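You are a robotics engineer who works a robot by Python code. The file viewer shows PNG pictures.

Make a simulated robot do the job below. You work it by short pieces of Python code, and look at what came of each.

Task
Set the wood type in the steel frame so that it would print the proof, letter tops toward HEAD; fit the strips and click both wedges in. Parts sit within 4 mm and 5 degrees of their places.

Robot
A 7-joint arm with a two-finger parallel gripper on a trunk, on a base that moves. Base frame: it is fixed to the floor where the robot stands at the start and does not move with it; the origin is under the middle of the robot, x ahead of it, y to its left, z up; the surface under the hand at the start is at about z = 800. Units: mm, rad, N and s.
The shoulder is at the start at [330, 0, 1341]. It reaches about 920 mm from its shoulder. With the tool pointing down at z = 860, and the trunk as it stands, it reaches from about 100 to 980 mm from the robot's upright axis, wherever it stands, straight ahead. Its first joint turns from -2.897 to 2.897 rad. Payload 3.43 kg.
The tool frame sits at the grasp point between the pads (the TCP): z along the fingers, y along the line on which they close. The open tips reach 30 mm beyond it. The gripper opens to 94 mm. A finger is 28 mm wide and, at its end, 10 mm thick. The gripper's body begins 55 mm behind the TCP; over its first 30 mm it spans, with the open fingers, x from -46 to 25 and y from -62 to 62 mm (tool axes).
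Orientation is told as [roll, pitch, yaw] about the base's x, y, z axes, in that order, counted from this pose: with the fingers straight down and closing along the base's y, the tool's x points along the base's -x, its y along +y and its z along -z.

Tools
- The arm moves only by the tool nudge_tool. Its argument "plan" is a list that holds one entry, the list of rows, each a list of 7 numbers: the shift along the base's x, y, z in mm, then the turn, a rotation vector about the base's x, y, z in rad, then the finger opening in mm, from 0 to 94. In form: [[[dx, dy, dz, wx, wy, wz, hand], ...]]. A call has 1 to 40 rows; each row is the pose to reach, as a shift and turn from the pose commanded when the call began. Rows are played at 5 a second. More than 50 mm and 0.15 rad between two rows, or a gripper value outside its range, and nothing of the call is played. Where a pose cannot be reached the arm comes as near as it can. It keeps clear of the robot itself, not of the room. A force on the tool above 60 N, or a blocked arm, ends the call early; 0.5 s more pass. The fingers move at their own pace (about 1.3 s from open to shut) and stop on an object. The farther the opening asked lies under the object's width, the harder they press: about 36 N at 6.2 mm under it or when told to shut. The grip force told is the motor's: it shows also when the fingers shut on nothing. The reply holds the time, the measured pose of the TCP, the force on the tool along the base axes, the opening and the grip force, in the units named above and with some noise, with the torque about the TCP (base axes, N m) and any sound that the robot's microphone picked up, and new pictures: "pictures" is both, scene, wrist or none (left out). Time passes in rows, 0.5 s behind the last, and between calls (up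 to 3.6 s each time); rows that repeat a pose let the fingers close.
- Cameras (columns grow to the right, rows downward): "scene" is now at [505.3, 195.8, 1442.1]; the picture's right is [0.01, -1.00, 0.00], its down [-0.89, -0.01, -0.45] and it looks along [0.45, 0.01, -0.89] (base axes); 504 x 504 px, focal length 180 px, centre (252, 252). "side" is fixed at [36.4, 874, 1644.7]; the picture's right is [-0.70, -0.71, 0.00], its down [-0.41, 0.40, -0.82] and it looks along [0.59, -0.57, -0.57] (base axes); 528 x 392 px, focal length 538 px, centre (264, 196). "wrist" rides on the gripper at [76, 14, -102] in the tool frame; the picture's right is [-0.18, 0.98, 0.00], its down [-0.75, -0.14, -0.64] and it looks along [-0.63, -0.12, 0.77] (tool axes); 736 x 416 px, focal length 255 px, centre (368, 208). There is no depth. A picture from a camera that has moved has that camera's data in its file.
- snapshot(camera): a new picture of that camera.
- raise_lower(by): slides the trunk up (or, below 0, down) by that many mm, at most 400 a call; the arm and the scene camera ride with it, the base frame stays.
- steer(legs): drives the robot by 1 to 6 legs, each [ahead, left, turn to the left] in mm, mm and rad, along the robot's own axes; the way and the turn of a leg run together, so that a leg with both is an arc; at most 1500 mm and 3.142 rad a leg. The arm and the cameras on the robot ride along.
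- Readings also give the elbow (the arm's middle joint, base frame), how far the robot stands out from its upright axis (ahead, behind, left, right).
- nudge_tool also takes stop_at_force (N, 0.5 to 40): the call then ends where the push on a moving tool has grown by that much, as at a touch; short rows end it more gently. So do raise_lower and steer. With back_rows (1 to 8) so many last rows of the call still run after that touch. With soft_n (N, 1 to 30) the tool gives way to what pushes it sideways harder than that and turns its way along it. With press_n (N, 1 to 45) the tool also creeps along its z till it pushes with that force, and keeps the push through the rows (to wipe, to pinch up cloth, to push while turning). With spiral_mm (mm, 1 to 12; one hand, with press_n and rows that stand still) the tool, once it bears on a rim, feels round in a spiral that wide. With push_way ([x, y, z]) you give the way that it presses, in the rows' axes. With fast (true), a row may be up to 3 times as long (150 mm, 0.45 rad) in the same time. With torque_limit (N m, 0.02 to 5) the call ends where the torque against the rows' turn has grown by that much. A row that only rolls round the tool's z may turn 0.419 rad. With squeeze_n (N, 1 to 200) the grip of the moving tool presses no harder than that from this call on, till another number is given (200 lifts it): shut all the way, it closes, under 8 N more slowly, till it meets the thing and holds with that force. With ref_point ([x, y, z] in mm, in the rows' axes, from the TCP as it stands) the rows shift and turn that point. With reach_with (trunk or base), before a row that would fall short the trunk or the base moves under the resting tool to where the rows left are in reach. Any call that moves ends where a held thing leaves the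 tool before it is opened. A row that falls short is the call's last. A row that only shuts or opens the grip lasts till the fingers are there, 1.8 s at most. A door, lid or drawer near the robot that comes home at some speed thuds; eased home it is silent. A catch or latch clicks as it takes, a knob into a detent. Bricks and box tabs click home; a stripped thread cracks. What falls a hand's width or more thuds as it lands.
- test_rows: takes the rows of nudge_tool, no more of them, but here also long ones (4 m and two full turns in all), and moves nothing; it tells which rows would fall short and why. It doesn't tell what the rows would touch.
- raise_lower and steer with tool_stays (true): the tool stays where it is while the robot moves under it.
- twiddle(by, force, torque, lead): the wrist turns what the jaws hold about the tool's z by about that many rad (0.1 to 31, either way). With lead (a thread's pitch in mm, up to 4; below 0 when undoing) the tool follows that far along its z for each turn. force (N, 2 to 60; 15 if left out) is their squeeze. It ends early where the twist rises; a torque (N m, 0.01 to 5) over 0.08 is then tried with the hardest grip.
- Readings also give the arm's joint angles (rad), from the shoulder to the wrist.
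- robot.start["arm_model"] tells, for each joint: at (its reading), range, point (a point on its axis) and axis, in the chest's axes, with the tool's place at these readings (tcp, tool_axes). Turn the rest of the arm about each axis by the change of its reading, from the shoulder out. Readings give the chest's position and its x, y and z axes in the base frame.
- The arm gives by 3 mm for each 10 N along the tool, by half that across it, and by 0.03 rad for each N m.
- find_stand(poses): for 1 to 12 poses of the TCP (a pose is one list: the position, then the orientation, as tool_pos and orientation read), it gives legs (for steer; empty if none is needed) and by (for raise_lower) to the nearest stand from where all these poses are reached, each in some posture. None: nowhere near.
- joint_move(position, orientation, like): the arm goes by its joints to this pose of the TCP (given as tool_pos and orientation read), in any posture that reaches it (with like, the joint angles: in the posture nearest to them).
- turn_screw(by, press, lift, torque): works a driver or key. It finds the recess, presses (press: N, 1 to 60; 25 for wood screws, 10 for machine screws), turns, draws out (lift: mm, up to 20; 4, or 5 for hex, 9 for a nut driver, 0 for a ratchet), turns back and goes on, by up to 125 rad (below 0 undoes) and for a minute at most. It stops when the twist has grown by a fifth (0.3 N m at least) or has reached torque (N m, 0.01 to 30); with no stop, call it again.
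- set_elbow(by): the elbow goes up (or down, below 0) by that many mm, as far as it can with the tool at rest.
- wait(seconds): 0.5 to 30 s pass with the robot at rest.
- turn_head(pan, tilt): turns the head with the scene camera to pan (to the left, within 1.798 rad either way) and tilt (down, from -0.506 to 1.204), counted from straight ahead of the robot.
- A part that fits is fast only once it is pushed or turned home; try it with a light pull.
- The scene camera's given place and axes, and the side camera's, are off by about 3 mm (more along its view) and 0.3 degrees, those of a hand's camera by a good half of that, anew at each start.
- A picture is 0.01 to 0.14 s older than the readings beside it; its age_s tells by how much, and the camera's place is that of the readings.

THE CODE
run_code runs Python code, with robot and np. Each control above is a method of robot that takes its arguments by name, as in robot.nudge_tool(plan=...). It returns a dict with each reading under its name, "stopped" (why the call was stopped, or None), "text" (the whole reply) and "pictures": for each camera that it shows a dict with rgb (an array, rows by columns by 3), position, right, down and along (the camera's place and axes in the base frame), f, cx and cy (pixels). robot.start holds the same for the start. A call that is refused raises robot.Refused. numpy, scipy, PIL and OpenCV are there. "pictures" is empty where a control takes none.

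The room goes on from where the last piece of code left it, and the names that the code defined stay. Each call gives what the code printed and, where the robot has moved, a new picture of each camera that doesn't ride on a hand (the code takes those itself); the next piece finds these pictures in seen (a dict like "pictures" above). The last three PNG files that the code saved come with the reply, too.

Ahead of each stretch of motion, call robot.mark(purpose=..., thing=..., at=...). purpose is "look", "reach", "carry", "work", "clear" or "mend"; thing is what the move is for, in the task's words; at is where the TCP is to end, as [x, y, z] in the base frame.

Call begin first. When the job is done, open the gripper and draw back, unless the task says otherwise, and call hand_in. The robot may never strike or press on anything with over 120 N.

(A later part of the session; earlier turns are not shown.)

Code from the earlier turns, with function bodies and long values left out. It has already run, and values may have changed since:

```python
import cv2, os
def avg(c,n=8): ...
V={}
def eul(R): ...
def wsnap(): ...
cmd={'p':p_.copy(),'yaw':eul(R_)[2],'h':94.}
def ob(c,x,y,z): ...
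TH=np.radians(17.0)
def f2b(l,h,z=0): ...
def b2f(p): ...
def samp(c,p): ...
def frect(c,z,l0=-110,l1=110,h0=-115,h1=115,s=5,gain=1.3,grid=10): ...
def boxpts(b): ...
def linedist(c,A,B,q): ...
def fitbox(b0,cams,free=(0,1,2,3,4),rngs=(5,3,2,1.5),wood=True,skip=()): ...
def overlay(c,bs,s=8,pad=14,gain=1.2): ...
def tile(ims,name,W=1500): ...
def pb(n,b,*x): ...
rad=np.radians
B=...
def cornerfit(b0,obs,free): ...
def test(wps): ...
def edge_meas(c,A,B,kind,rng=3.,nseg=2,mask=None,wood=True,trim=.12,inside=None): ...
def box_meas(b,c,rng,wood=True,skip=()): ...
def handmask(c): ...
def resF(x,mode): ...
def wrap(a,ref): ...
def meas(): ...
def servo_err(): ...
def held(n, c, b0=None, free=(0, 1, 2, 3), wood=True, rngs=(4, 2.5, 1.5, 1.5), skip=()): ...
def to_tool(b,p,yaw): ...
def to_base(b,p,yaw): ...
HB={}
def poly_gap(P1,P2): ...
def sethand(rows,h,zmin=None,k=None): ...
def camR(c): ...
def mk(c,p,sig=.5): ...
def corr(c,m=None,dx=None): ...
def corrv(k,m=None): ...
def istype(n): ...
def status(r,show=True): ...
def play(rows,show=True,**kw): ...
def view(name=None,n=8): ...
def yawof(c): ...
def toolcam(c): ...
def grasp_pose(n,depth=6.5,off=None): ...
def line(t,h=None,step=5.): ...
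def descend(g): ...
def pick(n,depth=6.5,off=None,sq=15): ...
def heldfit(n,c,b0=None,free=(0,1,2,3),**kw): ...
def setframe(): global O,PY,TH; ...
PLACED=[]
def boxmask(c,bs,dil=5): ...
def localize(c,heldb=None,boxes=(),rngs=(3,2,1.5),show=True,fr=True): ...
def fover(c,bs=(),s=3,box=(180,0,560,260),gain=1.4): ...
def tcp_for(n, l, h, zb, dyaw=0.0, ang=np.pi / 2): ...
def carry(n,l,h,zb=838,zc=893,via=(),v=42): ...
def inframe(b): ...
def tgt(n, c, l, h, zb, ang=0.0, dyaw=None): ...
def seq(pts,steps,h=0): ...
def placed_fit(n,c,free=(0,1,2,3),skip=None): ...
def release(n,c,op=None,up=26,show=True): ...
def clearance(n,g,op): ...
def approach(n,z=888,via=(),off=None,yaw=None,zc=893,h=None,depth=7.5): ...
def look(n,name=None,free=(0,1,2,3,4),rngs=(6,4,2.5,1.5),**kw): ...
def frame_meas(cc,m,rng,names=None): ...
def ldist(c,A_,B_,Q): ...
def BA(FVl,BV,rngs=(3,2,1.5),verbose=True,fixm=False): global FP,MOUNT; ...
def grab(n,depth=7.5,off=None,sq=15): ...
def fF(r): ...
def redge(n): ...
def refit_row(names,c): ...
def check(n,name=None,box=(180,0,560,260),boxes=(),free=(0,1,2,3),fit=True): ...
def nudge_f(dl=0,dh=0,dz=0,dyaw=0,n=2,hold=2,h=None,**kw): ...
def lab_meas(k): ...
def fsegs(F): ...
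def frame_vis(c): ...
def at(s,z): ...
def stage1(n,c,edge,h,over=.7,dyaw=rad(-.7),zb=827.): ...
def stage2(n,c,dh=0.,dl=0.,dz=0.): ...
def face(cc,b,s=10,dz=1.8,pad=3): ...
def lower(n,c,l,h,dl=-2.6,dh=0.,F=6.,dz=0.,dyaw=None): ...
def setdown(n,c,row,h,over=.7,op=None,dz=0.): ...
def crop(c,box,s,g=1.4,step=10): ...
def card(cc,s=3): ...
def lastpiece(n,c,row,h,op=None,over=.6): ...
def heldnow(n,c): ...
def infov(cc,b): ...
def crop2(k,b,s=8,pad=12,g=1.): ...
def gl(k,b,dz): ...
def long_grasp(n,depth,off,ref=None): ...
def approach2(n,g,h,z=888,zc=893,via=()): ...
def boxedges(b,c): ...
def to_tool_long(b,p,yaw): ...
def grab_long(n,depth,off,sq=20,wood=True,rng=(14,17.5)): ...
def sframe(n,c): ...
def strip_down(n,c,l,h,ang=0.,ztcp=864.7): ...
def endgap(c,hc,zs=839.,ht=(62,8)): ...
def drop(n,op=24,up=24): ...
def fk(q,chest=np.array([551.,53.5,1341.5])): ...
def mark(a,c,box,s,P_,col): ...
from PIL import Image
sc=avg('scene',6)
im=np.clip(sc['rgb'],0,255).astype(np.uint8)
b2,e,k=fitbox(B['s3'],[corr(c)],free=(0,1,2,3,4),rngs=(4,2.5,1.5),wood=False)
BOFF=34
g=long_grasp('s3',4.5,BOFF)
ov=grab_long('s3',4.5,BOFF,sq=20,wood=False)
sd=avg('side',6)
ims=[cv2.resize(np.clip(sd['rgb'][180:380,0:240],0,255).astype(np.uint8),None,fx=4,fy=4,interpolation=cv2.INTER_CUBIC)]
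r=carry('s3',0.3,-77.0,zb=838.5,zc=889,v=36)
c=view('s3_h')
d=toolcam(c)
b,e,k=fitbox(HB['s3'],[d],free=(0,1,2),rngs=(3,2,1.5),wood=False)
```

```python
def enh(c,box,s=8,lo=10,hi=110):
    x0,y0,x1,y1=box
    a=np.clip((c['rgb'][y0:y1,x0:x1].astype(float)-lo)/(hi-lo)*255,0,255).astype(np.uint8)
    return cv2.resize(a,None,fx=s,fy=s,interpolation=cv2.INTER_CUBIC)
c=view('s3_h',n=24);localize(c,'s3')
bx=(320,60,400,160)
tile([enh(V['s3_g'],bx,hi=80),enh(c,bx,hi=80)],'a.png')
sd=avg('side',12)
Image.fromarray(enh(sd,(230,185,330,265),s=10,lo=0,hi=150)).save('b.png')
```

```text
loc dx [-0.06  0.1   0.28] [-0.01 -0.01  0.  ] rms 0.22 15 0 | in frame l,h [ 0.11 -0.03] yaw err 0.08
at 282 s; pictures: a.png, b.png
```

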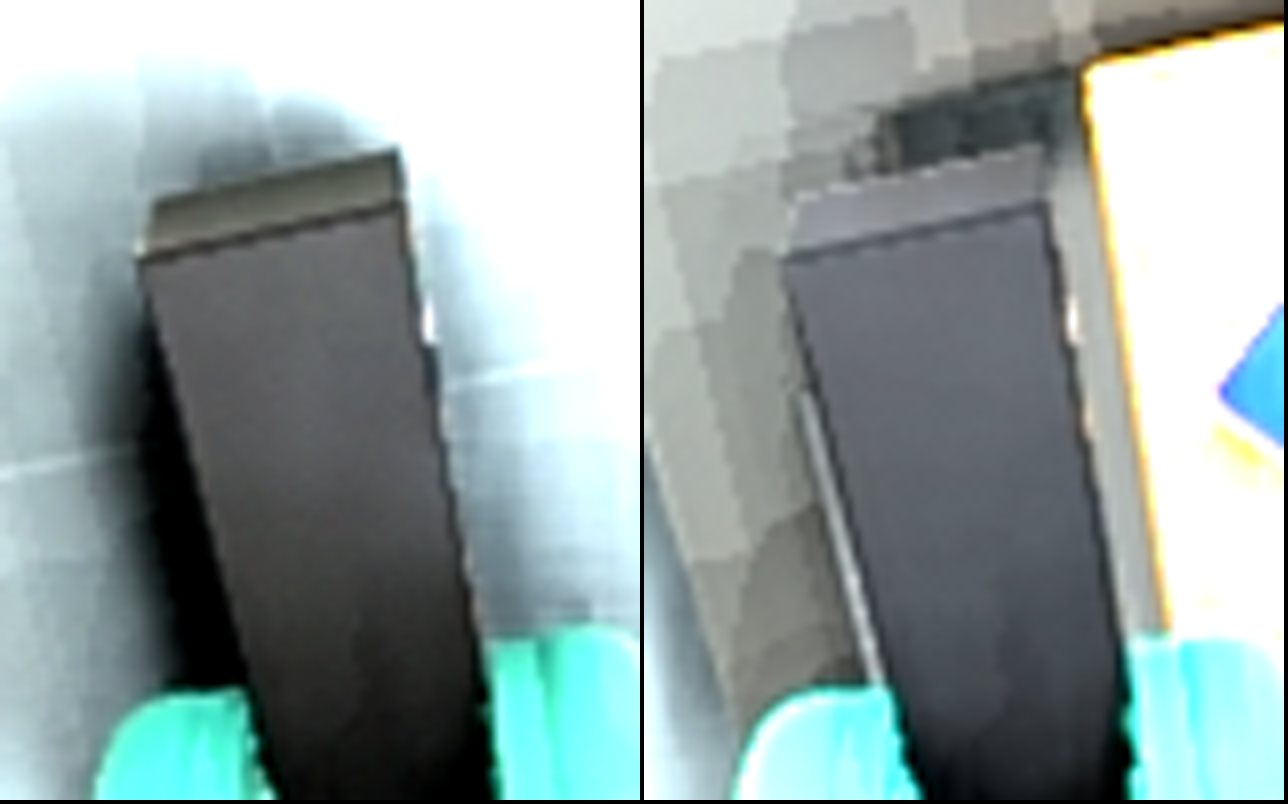

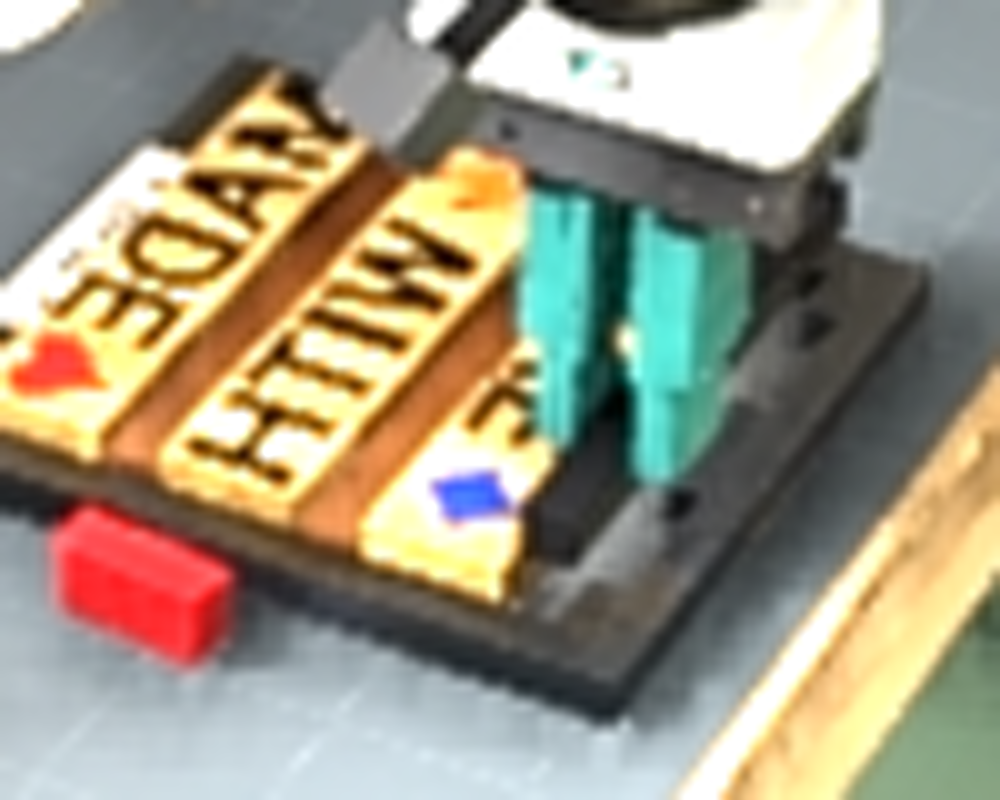

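```python
HB['s3']=np.array([33.0,-0.22,rad(-0.3),16,153.6,-38.5,-25.5])
l0,h0,a0=sframe('s3',c)
a=np.r_[cmd['p'],cmd['yaw']]
def pose_for(n,c,l,h,z,ang=0.):
    # commanded pose that brings held piece n (seen in c, at the present command) to frame l,h with the TCP at z
    b=heldnow(n,c);cc=corr(c);a0=(b[2]-TH)%np.pi-np.pi/2;dy=rad(ang)-a0
    o=b[:2]-cc['p'][:2];R=np.array([[np.cos(dy),-np.sin(dy)],[np.sin(dy),np.cos(dy)]])
    p=f2b(l,h)[:2]-R@o-c['dx'][:2]
    return np.array([p[0],p[1],z,cmd['yaw']+dy])
t1=pose_for('s3',c,0.3,-76.8,866.0);t2=pose_for('s3',c,0.3,-68.0,866.0)
print(a,t1,t2)
robot.mark(purpose="work",thing="black strip",at=[float(x) for x in t2[:3]])
rows=seq([t1,t2],[2.8,1.5]);r=play(rows+[rows[-1]]*2,stop_at_force=5);fF(r)
c=view('s3_p',n=16);localize(c,'s3');sframe('s3',c)
tile([fover(c,[heldnow('s3',c)],s=3,box=(280,0,620,260),gain=1.5)],'a.png')
Image.fromarray(frect(corr(c),832.3,-90,100,-100,95,s=6)).save('b.png')
```

```text
s3 in frame l 0.43 h -76.73 ang -0.22  z 838.8 | left end 77.23 right end -76.37
[708.34867217 123.72869963 877.          -1.27504023] [708.20011629 123.5500021  866.          -1.27123346] [716.61803825 126.11487831 866.          -1.27123346]
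t 284.2 stop None | cmd [716.6 126.1 866. ] -72.8 err [-0.5  0.5  0.3] [ 0.    0.06 -0.04] | F [-2.2, -0.6, -0.4] [-0.85, -0.28, -0.48] T [0.03, 0.07, -0.07] open 15.2 grip 20.1 | j7 0.237 elb [ 597.  399. 1215.]
  force l,h,z [-0.  -0.9 -0.5]
loc dx [-0.19  0.75  0.53] [-0.   -0.    0.01] rms 0.22 18 0 | in frame l,h [0.77 0.04] yaw err -0.12
  s3 in frame l 0.96 h -68.04 ang -0.20  z 828.0 | left end 77.76 right end -75.84
at 284 s; pictures: scene, side, a.png, b.png
```

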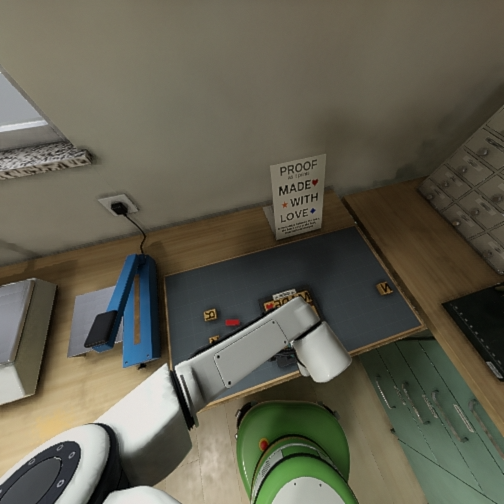

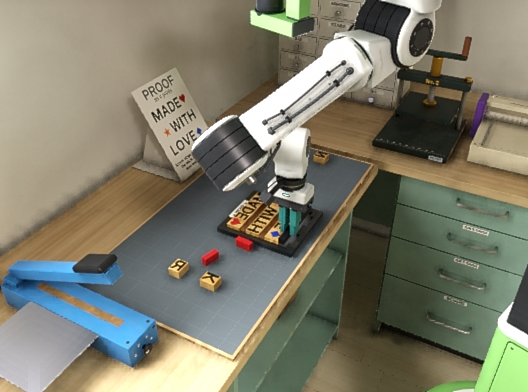

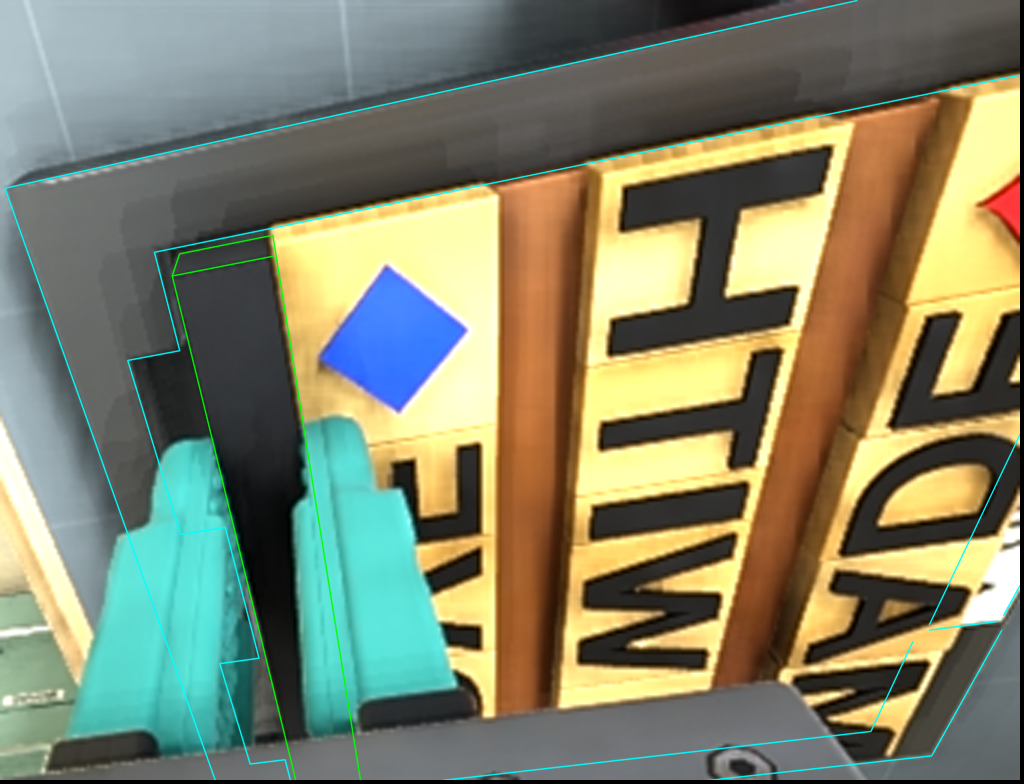

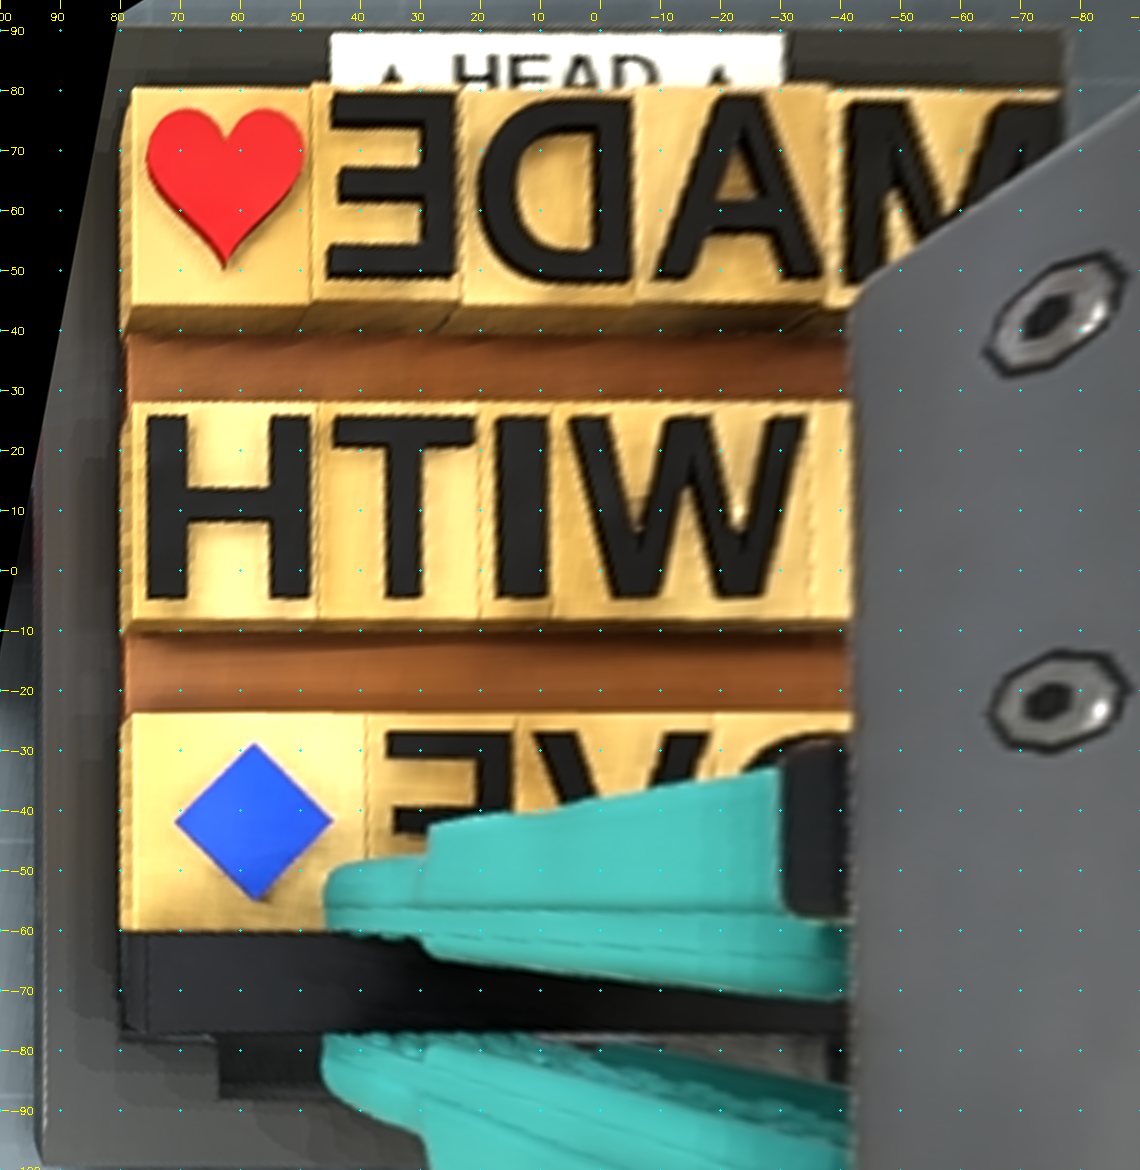

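```python
r=nudge_f(dl=-0.4,dh=1.4,n=2,hold=3,stop_at_force=6)
c=view('s3_p2',n=16);localize(c,'s3');sframe('s3',c)
Image.fromarray(frect(corr(c),832.3,-90,100,-100,95,s=6)).save('b.png')
```

```text
t 285.4 stop None | cmd [718.1 126.1 866. ] -72.8 err [-0.9  1.6 -0.1] [-0.11  0.06 -0.16] | F [-2.4, 0.1, -0.4] [-2.47, 0.01, 0.18] T [-0.02, 0.1, -0.07] open 15.2 grip 20.7 | j7 0.241 elb [ 600.  403. 1214.]
  force l,h,z [ 0.7 -2.4  0.2]
loc dx [-0.48  0.8  -0.05] [-0.01  0.01  0.03] rms 0.31 18 0 | in frame l,h [ 0.91 -0.23] yaw err -0.23
  s3 in frame l 0.70 h -66.98 ang -0.31  z 827.4 | left end 77.50 right end -76.10
at 285 s; pictures: scene, side, b.png
```

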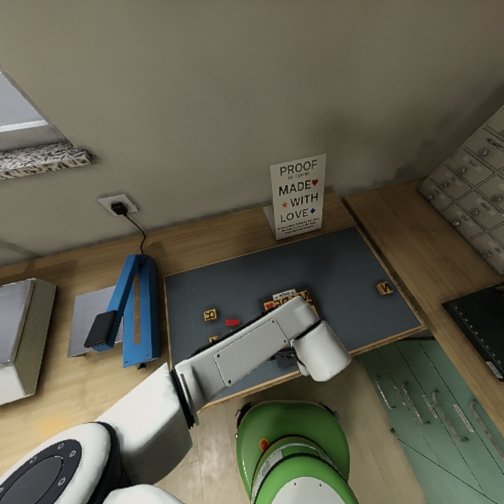

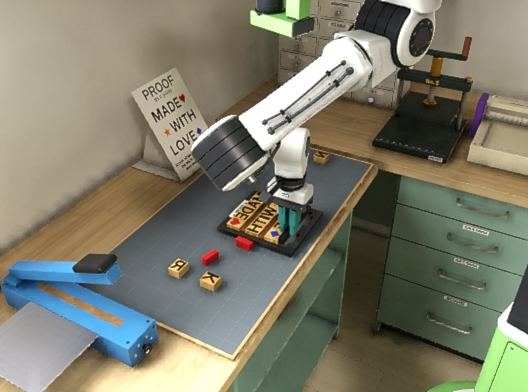

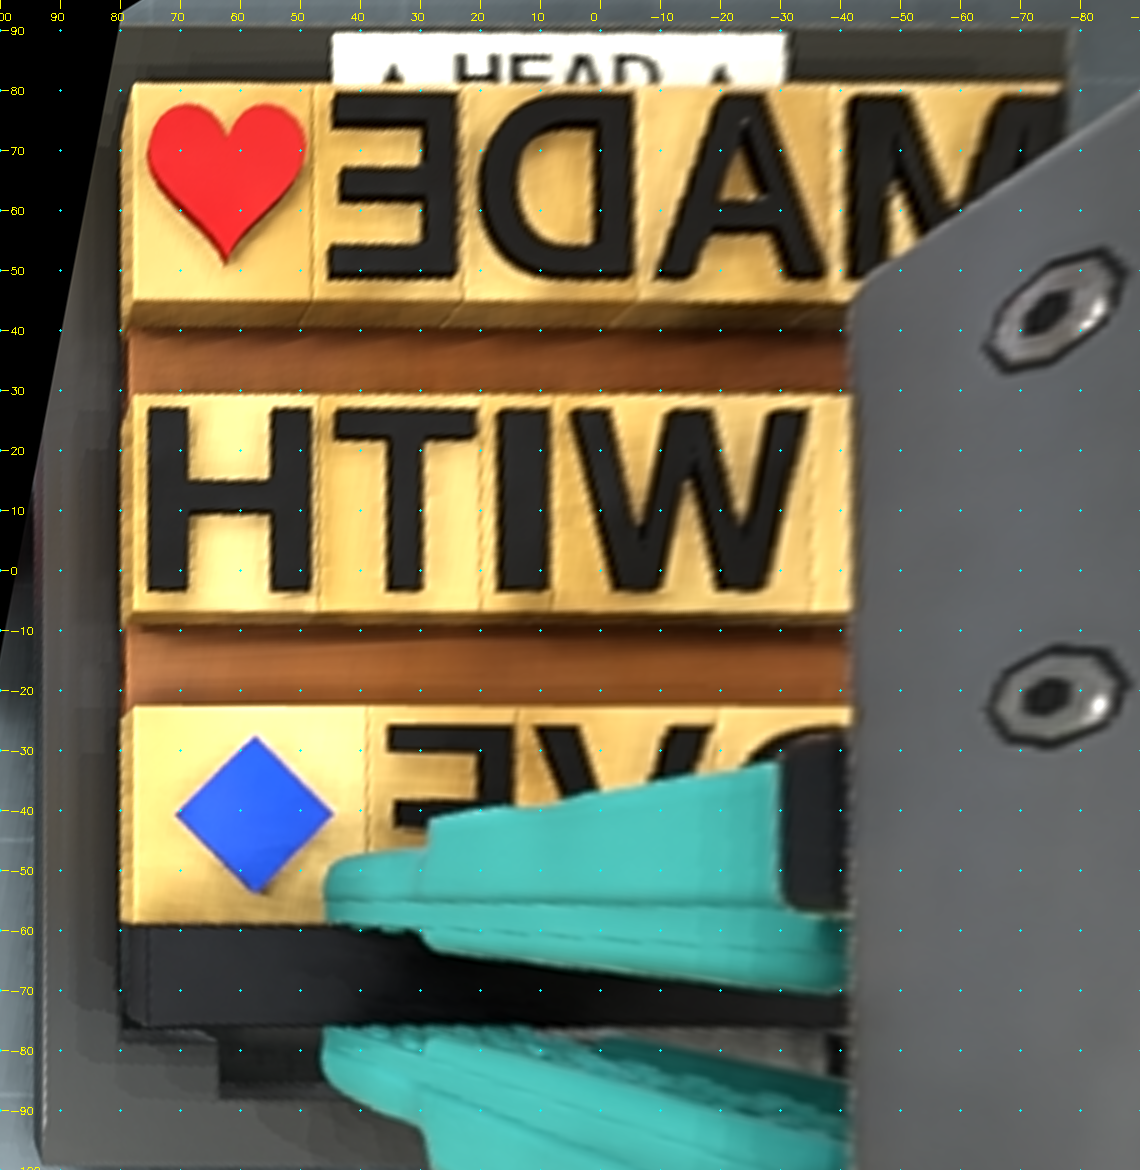

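```python
robot.mark(purpose="carry",thing="black strip",at=[float(cmd['p'][0]),float(cmd['p'][1]),865.3])
r=nudge_f(dl=-0.7,dh=-1.0,dz=-0.6,n=2,hold=1,stop_at_force=4)
c=view('s3_p3',n=16);localize(c,'s3');sframe('s3',c)
d=toolcam(c)
tile([enh(V['s3_g'],bx,hi=80),enh(c,bx,hi=80)],'a.png')
Image.fromarray(frect(corr(c),822.6,10,100,-105,-40,s=12,gain=3,grid=5)).save('b.png')
```

```text
t 286.2 stop None | cmd [717.3 125.2 865.4] -72.8 err [0.2 1.6 0.7] [ 0.11  0.06 -0.16] | F [-1.1, -0.6, -0.9]  T [0.0, -0.02, 0.01] open 15.2 grip 19.6 | j7 0.237 elb [ 599.  402. 1214.]
  force l,h,z [-0.3 -1.2 -0.9]
loc dx [0.41 0.91 0.22] [-0.   -0.    0.01] rms 0.22 18 0 | in frame l,h [0.75 0.66] yaw err -0.15
  s3 in frame l -0.16 h -67.04 ang -0.23  z 827.1 | left end 76.64 right end -76.96
at 286 s; pictures: scene, side, a.png, b.png
```

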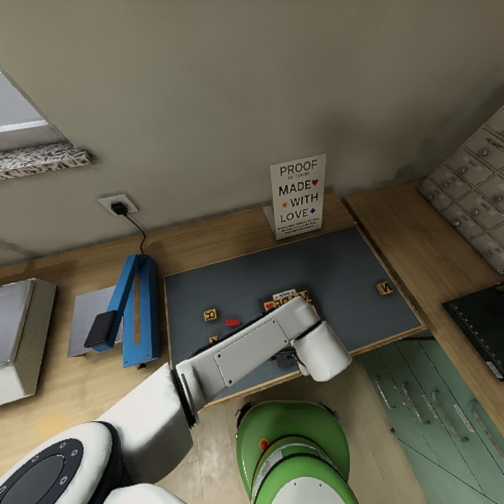

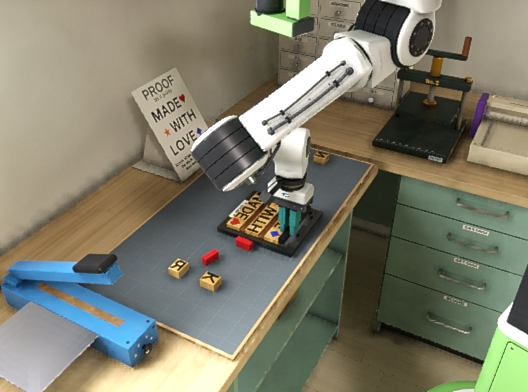

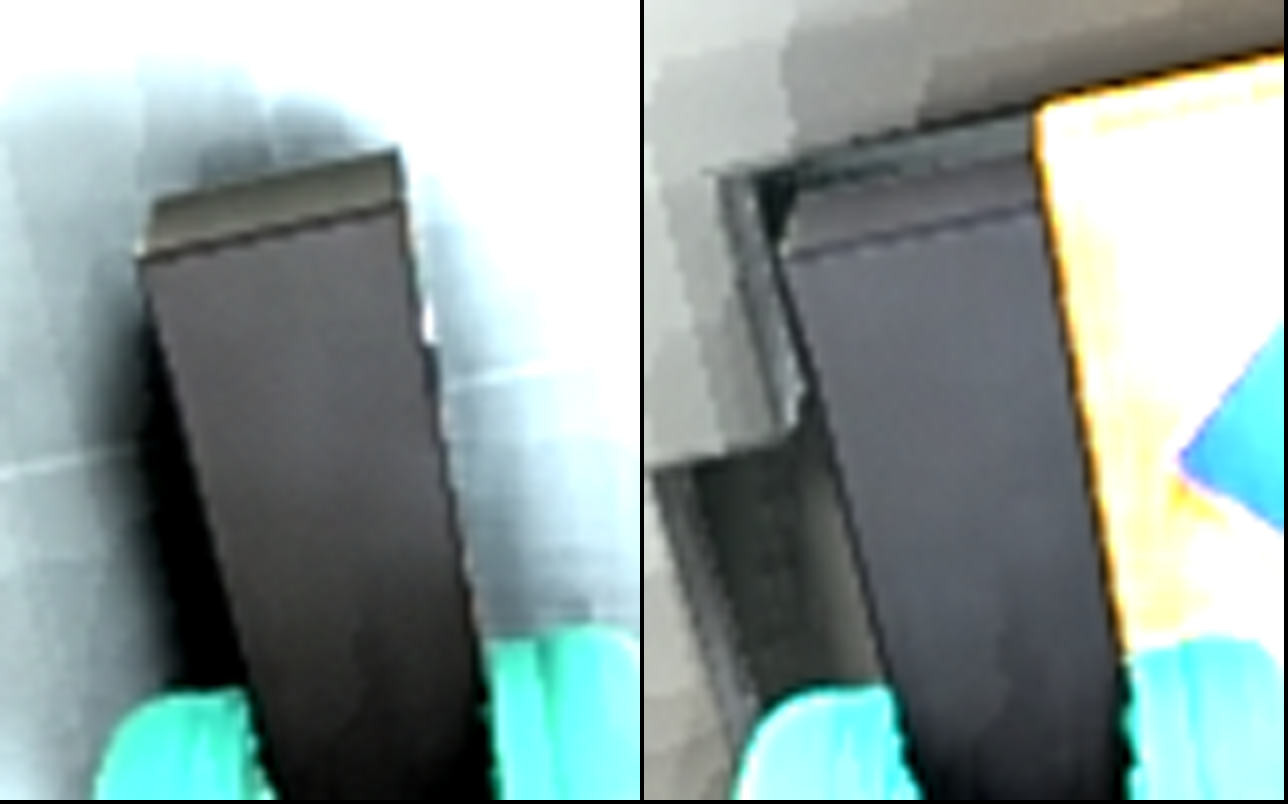

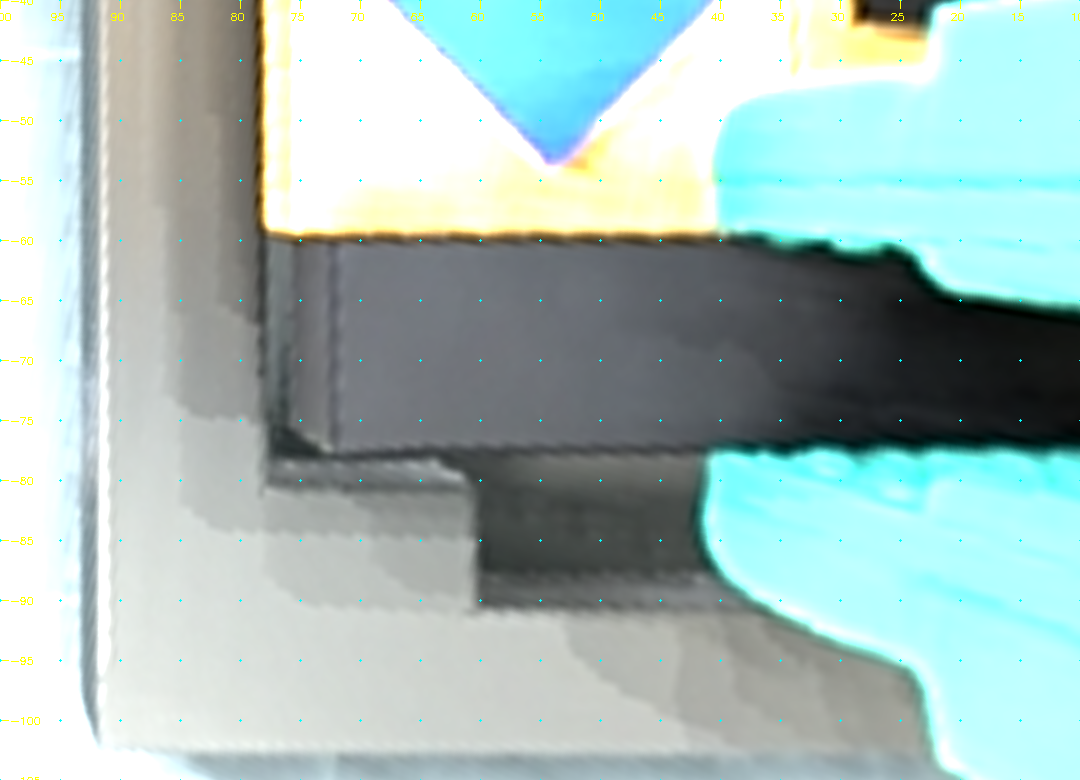

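```python
# the lines have moved up: note their new places
def setfr(n,l=None,h=None):
    l0,h0=b2f(B[n][:2]);B[n][:2]=f2b(l0 if l is None else l,h0 if h is None else h)[:2]
for n in ['heart','E1','D','A','M']: setfr(n,h=62.9)
for n in ['H','T','I','W','star']: setfr(n,h=10.95)
for n in ['dia','E2','V','O','L']: setfr(n,h=-41.0)
setfr('s2',h=36.9);setfr('s1',h=-15.0)
B['s3']=np.r_[f2b(0,-67.1)[:2],TH+np.pi/2,16,153.6,812.5,825.5];PLACED.append('s3')
c=drop('s3')
Image.fromarray(fover(c,[B['s3']],s=4,box=(280,40,580,280),gain=2.2)).save('a.png')
Image.fromarray(frect(corr(c),825.5,-90,100,-110,-10,s=7,gain=2.5,grid=10)).save('b.png')
sd=avg('side',12)
Image.fromarray(enh(sd,(230,185,330,265),s=10,lo=0,hi=150)).save('c.png')
```

```text
t 288.4 stop None | cmd [717.3 125.2 889.4] -72.8 err [-0.3  0.7 -0.4] [ 0.11  0.06 -0.04] | F [0.4, 0.2, 0.8]  T [-0.04, -0.02, -0.01] open 24.2 grip 0.0 | j7 0.223 elb [ 600.  403. 1226.]
loc dx [0.1  0.84 0.15] [ 0.   -0.01  0.  ] rms 0.22 22 0 | in frame l,h [0.77 0.34] yaw err -0.11
at 288 s; pictures: scene, side, a.png, b.png, c.png
```

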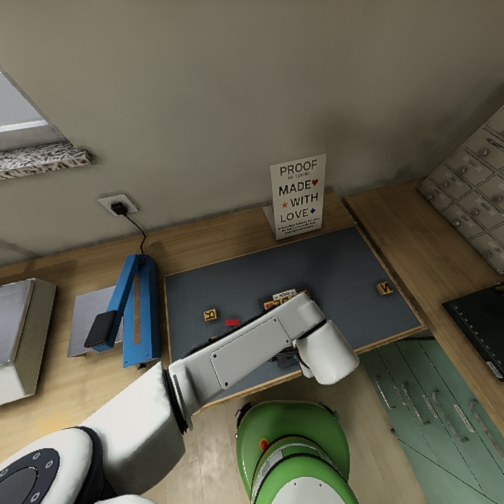

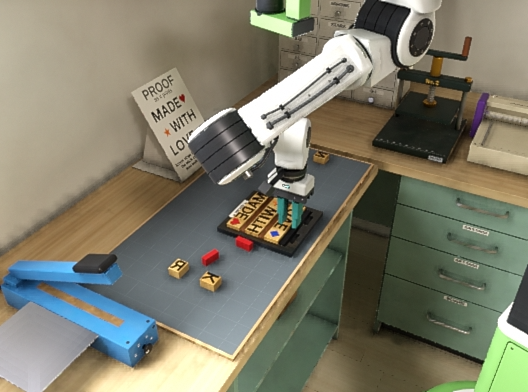

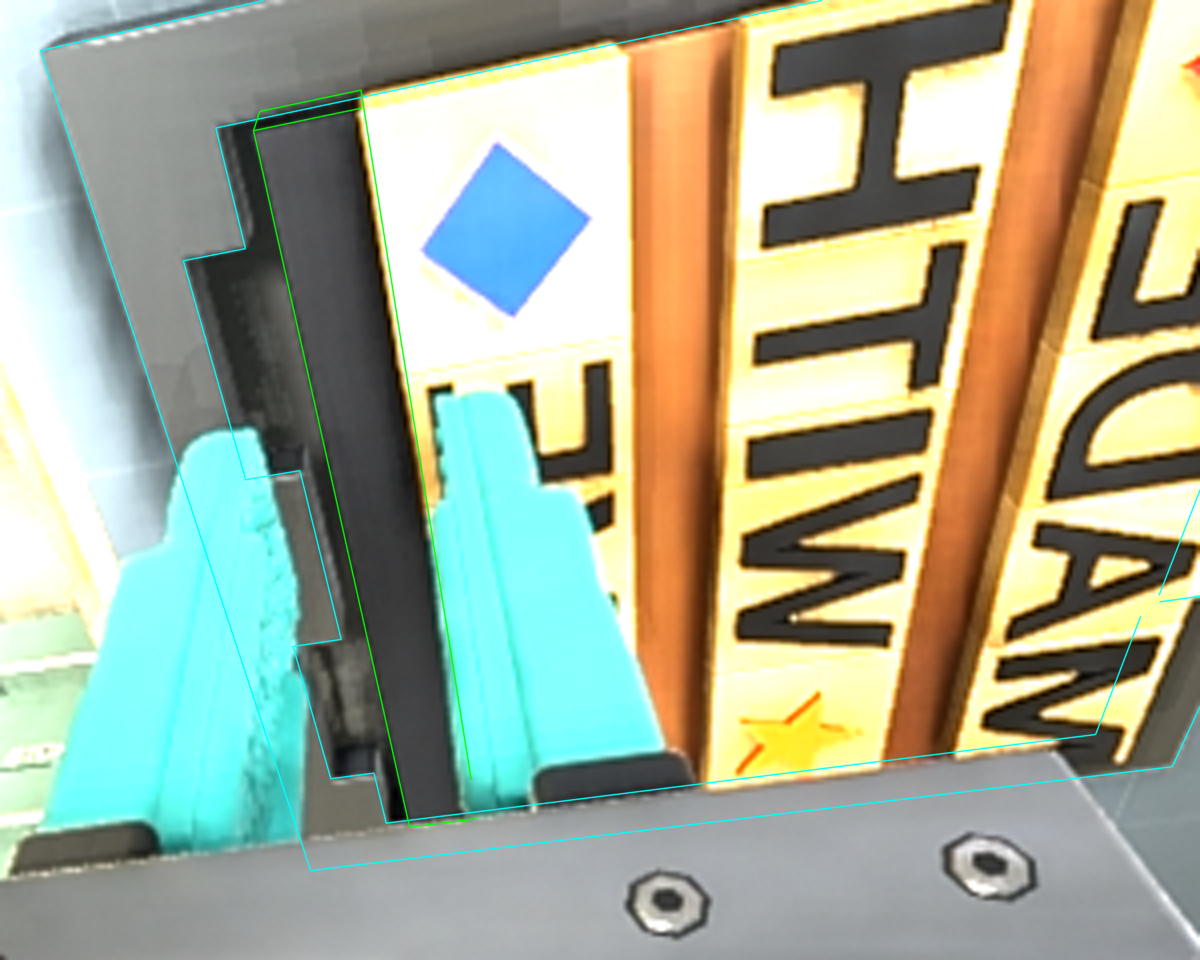

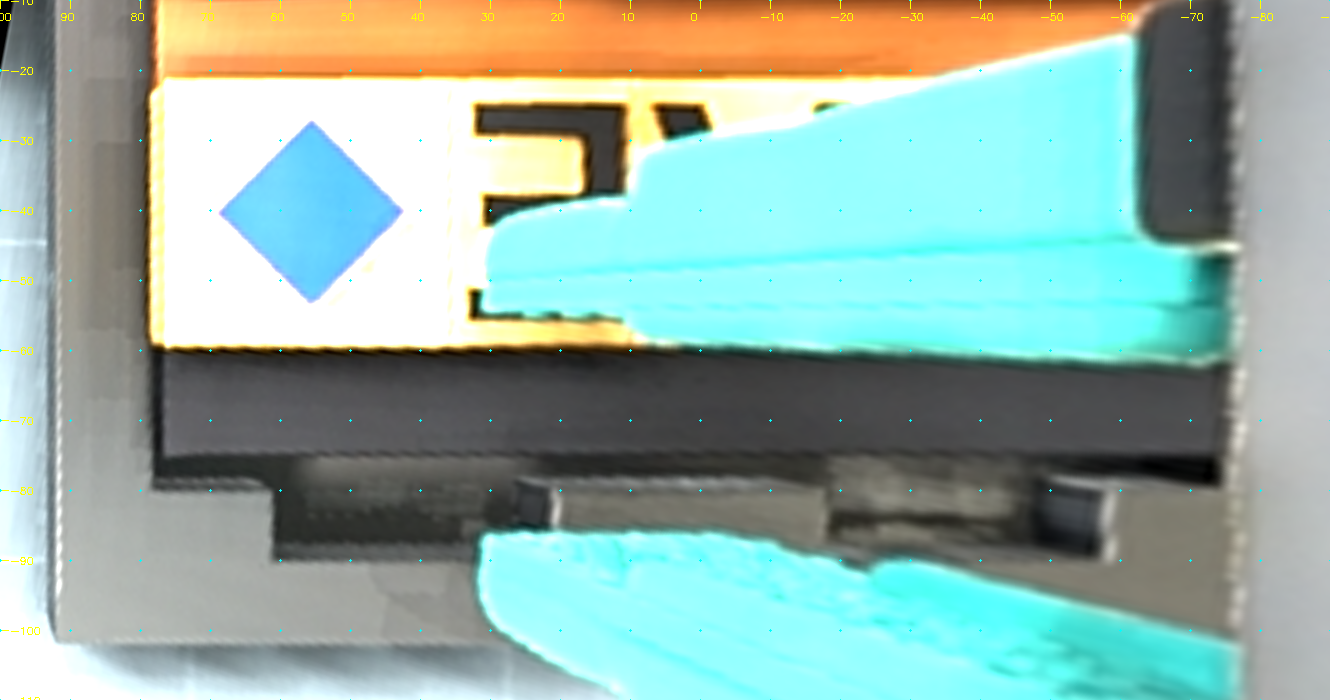

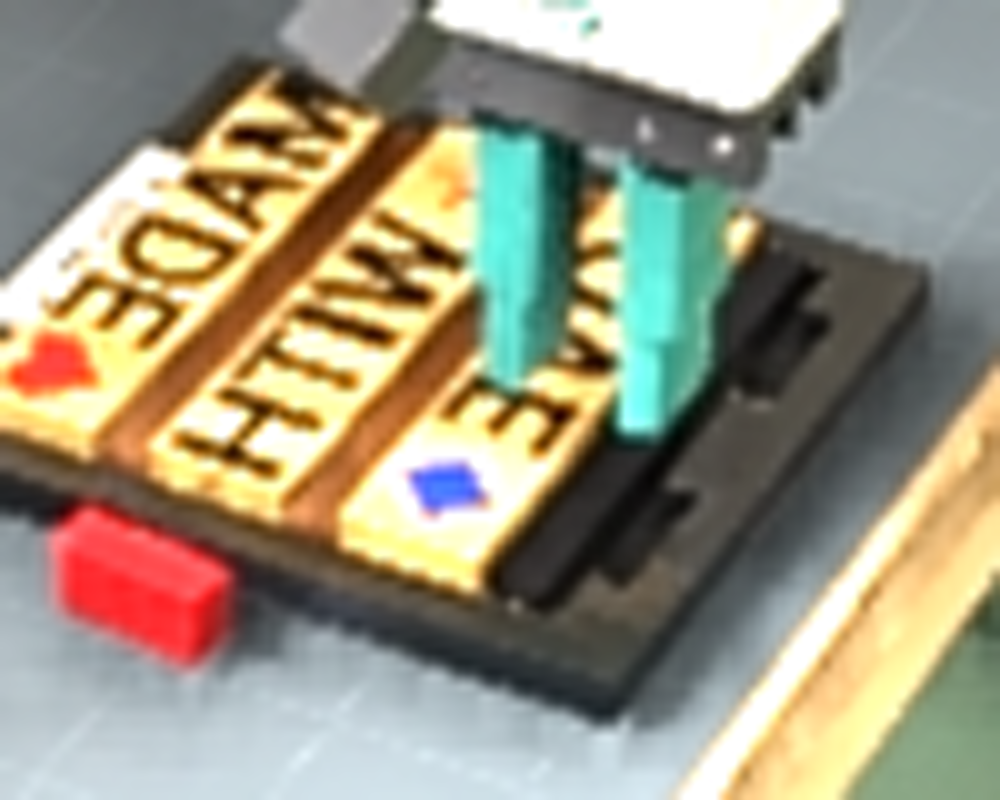

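```python
g=long_grasp('w2',7,0);print(g,np.degrees(g[3]),clearance('w2',g,24))
r=approach2('w2',g,24,z=884,zc=893)
c=view('w2_a',n=16);localize(c)
b,e,k=fitbox(B['w2'],[corr(c)],free=(0,1,2),rngs=(4,2.5,1.5),wood=False);pb('w2',b,e,k)
b2,e,k=fitbox(b,[corr(c)],free=(0,1,2,3,4),rngs=(2.5,1.5),wood=False);pb('w2',b2,e,k)
Image.fromarray(fover(c,[b,B['w1']],s=5,box=(280,80,480,260),gain=1.3)).save('a.png')
Image.fromarray(enh(c,(280,80,480,260),s=5,lo=0,hi=220)).save('b.png')
```

```text
[787.87361512 313.14637158 854.5         -1.54463793] -88.50123404563104 {}
t 290.4 stop None | cmd [787.9 313.1 884. ] -88.5 err [-0.5  1.9  0. ] [-0.17 -0.17  0.21] | F [0.2, -0.5, -0.2]  T [0.0, 0.0, 0.01] open 24.2 grip 0.0 | j7 1.215 elb [ 553.  424. 1298.]
loc dx [ 0.01  0.17 -0.16] [0. 0. 0.] rms 0.05 2 0 | in frame l,h [0.16 0.06] yaw err 0.19
w2 [787.5 312. ] 92.0 [ 13.3  39.5 809.5 831.5] 0.33 11
w2 [787.5 311.9] 92.2 [ 13.3  39.1 809.5 831.5] 0.29 11
at 290 s; pictures: scene, side, a.png, b.png
```

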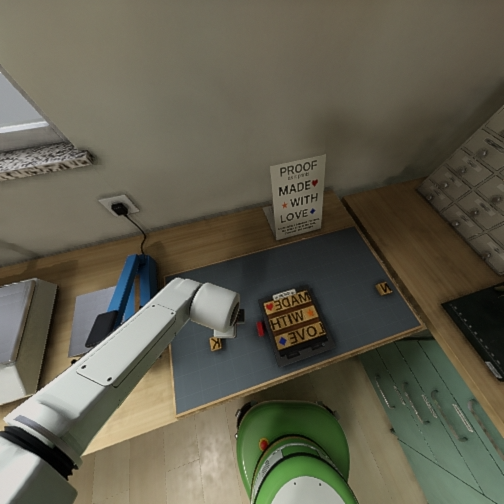

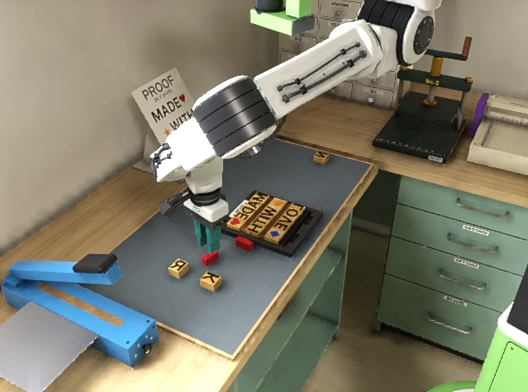

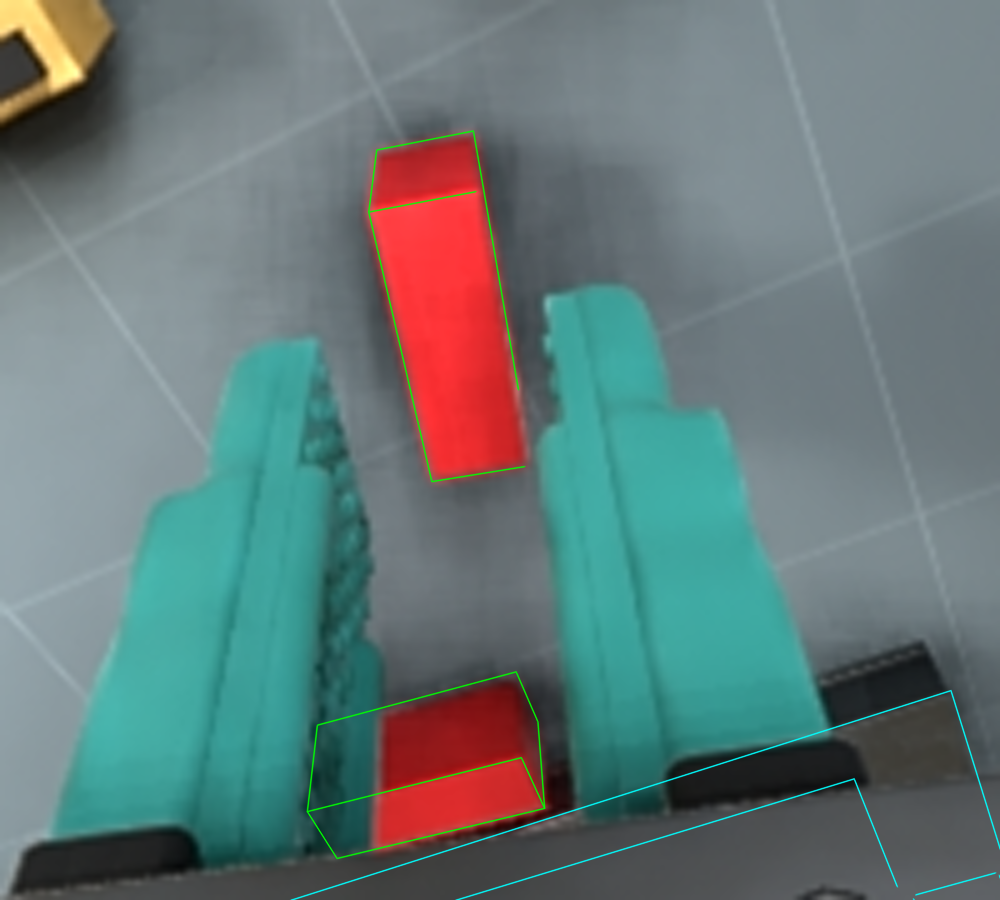

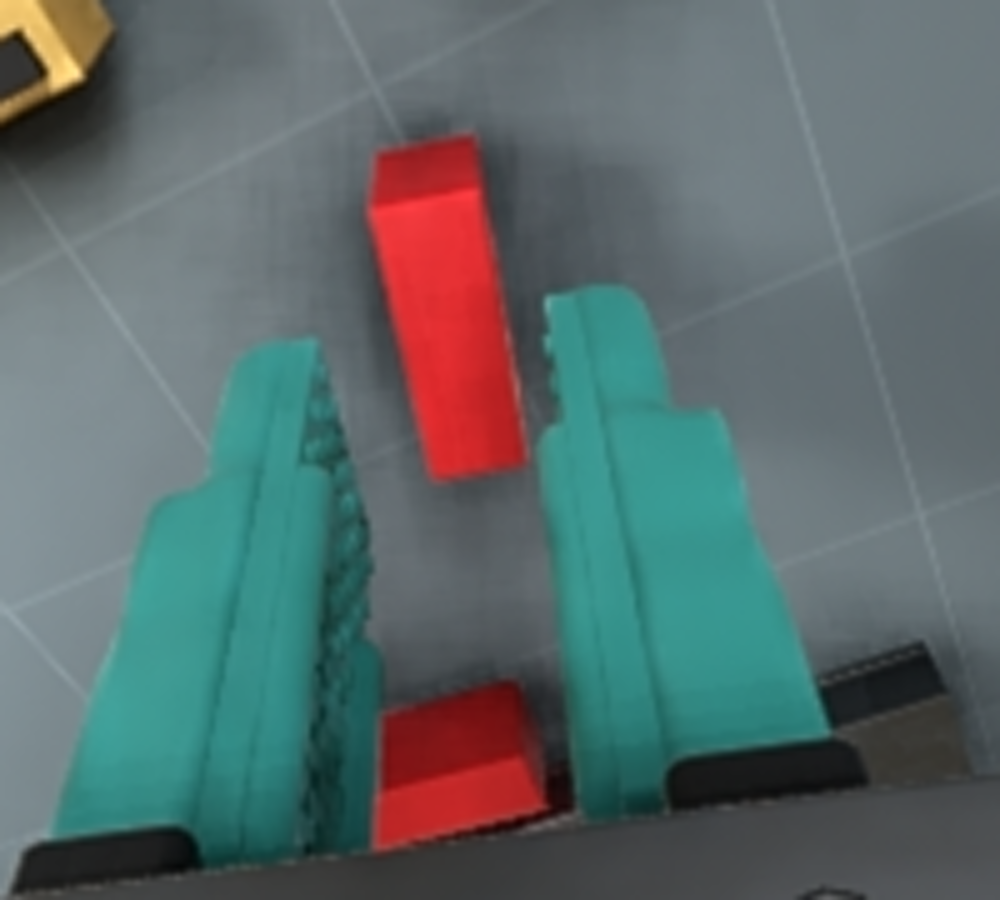

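```python
B['w2']=b.copy();B['w2'][:2]=[787.6,312.2]
g=long_grasp('w2',7,0)
robot.mark(purpose="reach",thing="red wedge",at=[float(x) for x in g[:3]])
ov=grab_long('w2',7,0,sq=35,wood=False,rng=(10,16))
if ov is not None: Image.fromarray(ov).save('a.png')
c=view('w2_g',n=24)
Image.fromarray(enh(c,(320,90,420,230),s=8,lo=0,hi=220)).save('b.png')
```

```text
t 292.0 stop None | cmd [787.6 312.2 854.5] -88.0 err [ 1.3  0.1 -0.2] [-0.17 -0.06 -0.31] | F [0.1, -0.5, 0.4]  T [0.02, 0.01, -0.01] open 24.2 grip 0.0 | j7 1.236 elb [ 550.  419. 1262.]
t 293.0 stop None | cmd [787.6 312.2 854.5] -88.0 err [0.8 0.1 0.6] [-0.17 -0.06  0.21] | F [-0.9, -0.2, 1.3] [0.18, -0.18, 0.19] T [-0.04, 0.0, 0.0] open 12.7 grip 35.3 | j7 1.229 elb [ 547.  418. 1264.]
held [-0.4 -0.8] -1.9 [ 13.3  39.5 -45.  -23. ] 0.36 6
at 293 s; pictures: scene, side, a.png, b.png
```

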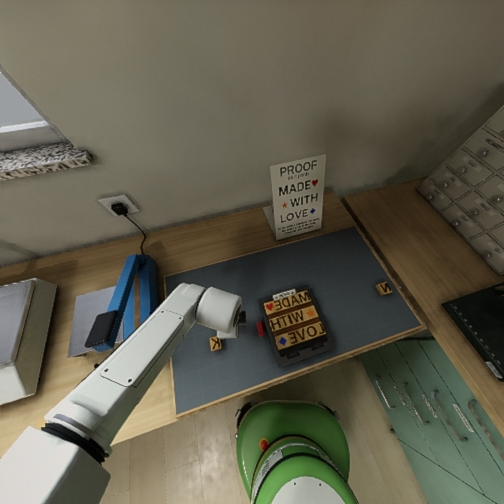

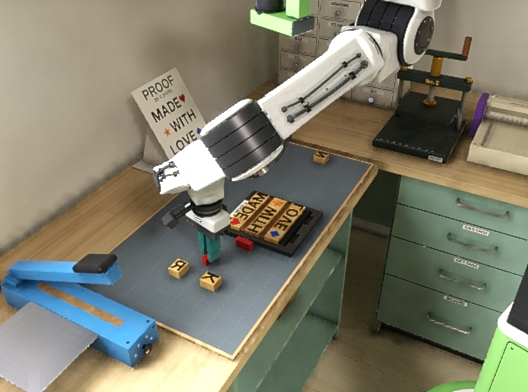

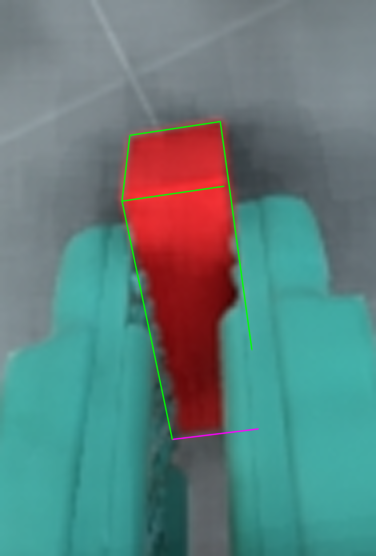

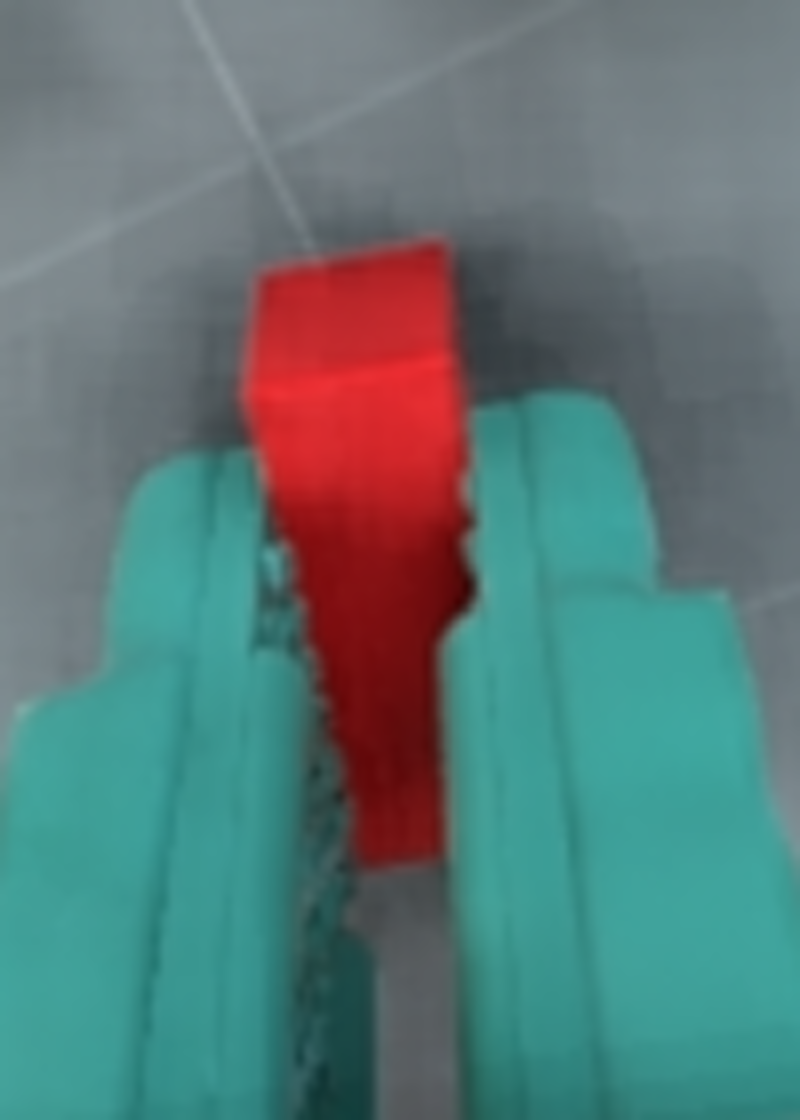

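```python
d=toolcam(c)
def bp(cam,u,v,z):
    ray=np.array(cam['along'])+(u-cam['cx'])/cam['f']*np.array(cam['right'])+(v-cam['cy'])/cam['f']*np.array(cam['down'])
    p=np.array(cam['position']);return p+ray*(z-p[2])/ray[2]
print(d['position'])
for nm,(X,Y),z in [('botL',(257,272),-45),('botR',(447,240),-45),('topL',(243,392),-23),('topR',(458,352),-23),('farL',(358,868),-23),('farM',(440,857),-23)]:
    print(nm,bp(d,320+(X+.5)/8,90+(Y+.5)/8,z).round(2))
# profiles along the wedge's middle
def prof(cam,z,x0,x1,y=(-2,2)):
    xs=np.arange(x0,x1,.1);X,Y=np.meshgrid(xs,np.linspace(*y,15))
    v=samp(cam,np.stack([X,Y,np.full_like(X,z)],-1)).mean(0);return xs,v
import matplotlib
```

```text
[-75.218931    12.68952748 100.71874522]
botL [-20.25  -7.02 -45.  ]
botR [-20.     6.98 -45.  ]
topL [-21.01  -6.7  -23.  ]
topR [-21.11   7.34 -23.  ]
farL [ 18.33  -6.91 -23.  ]
farM [ 18.45  -0.57 -23.  ]
Traceback (most recent call last):
  File "code96", line 13, in <module>
    import matplotlib
ModuleNotFoundError: No module named 'matplotlib'
at 293 s; pictures: none, as the robot has not moved
```

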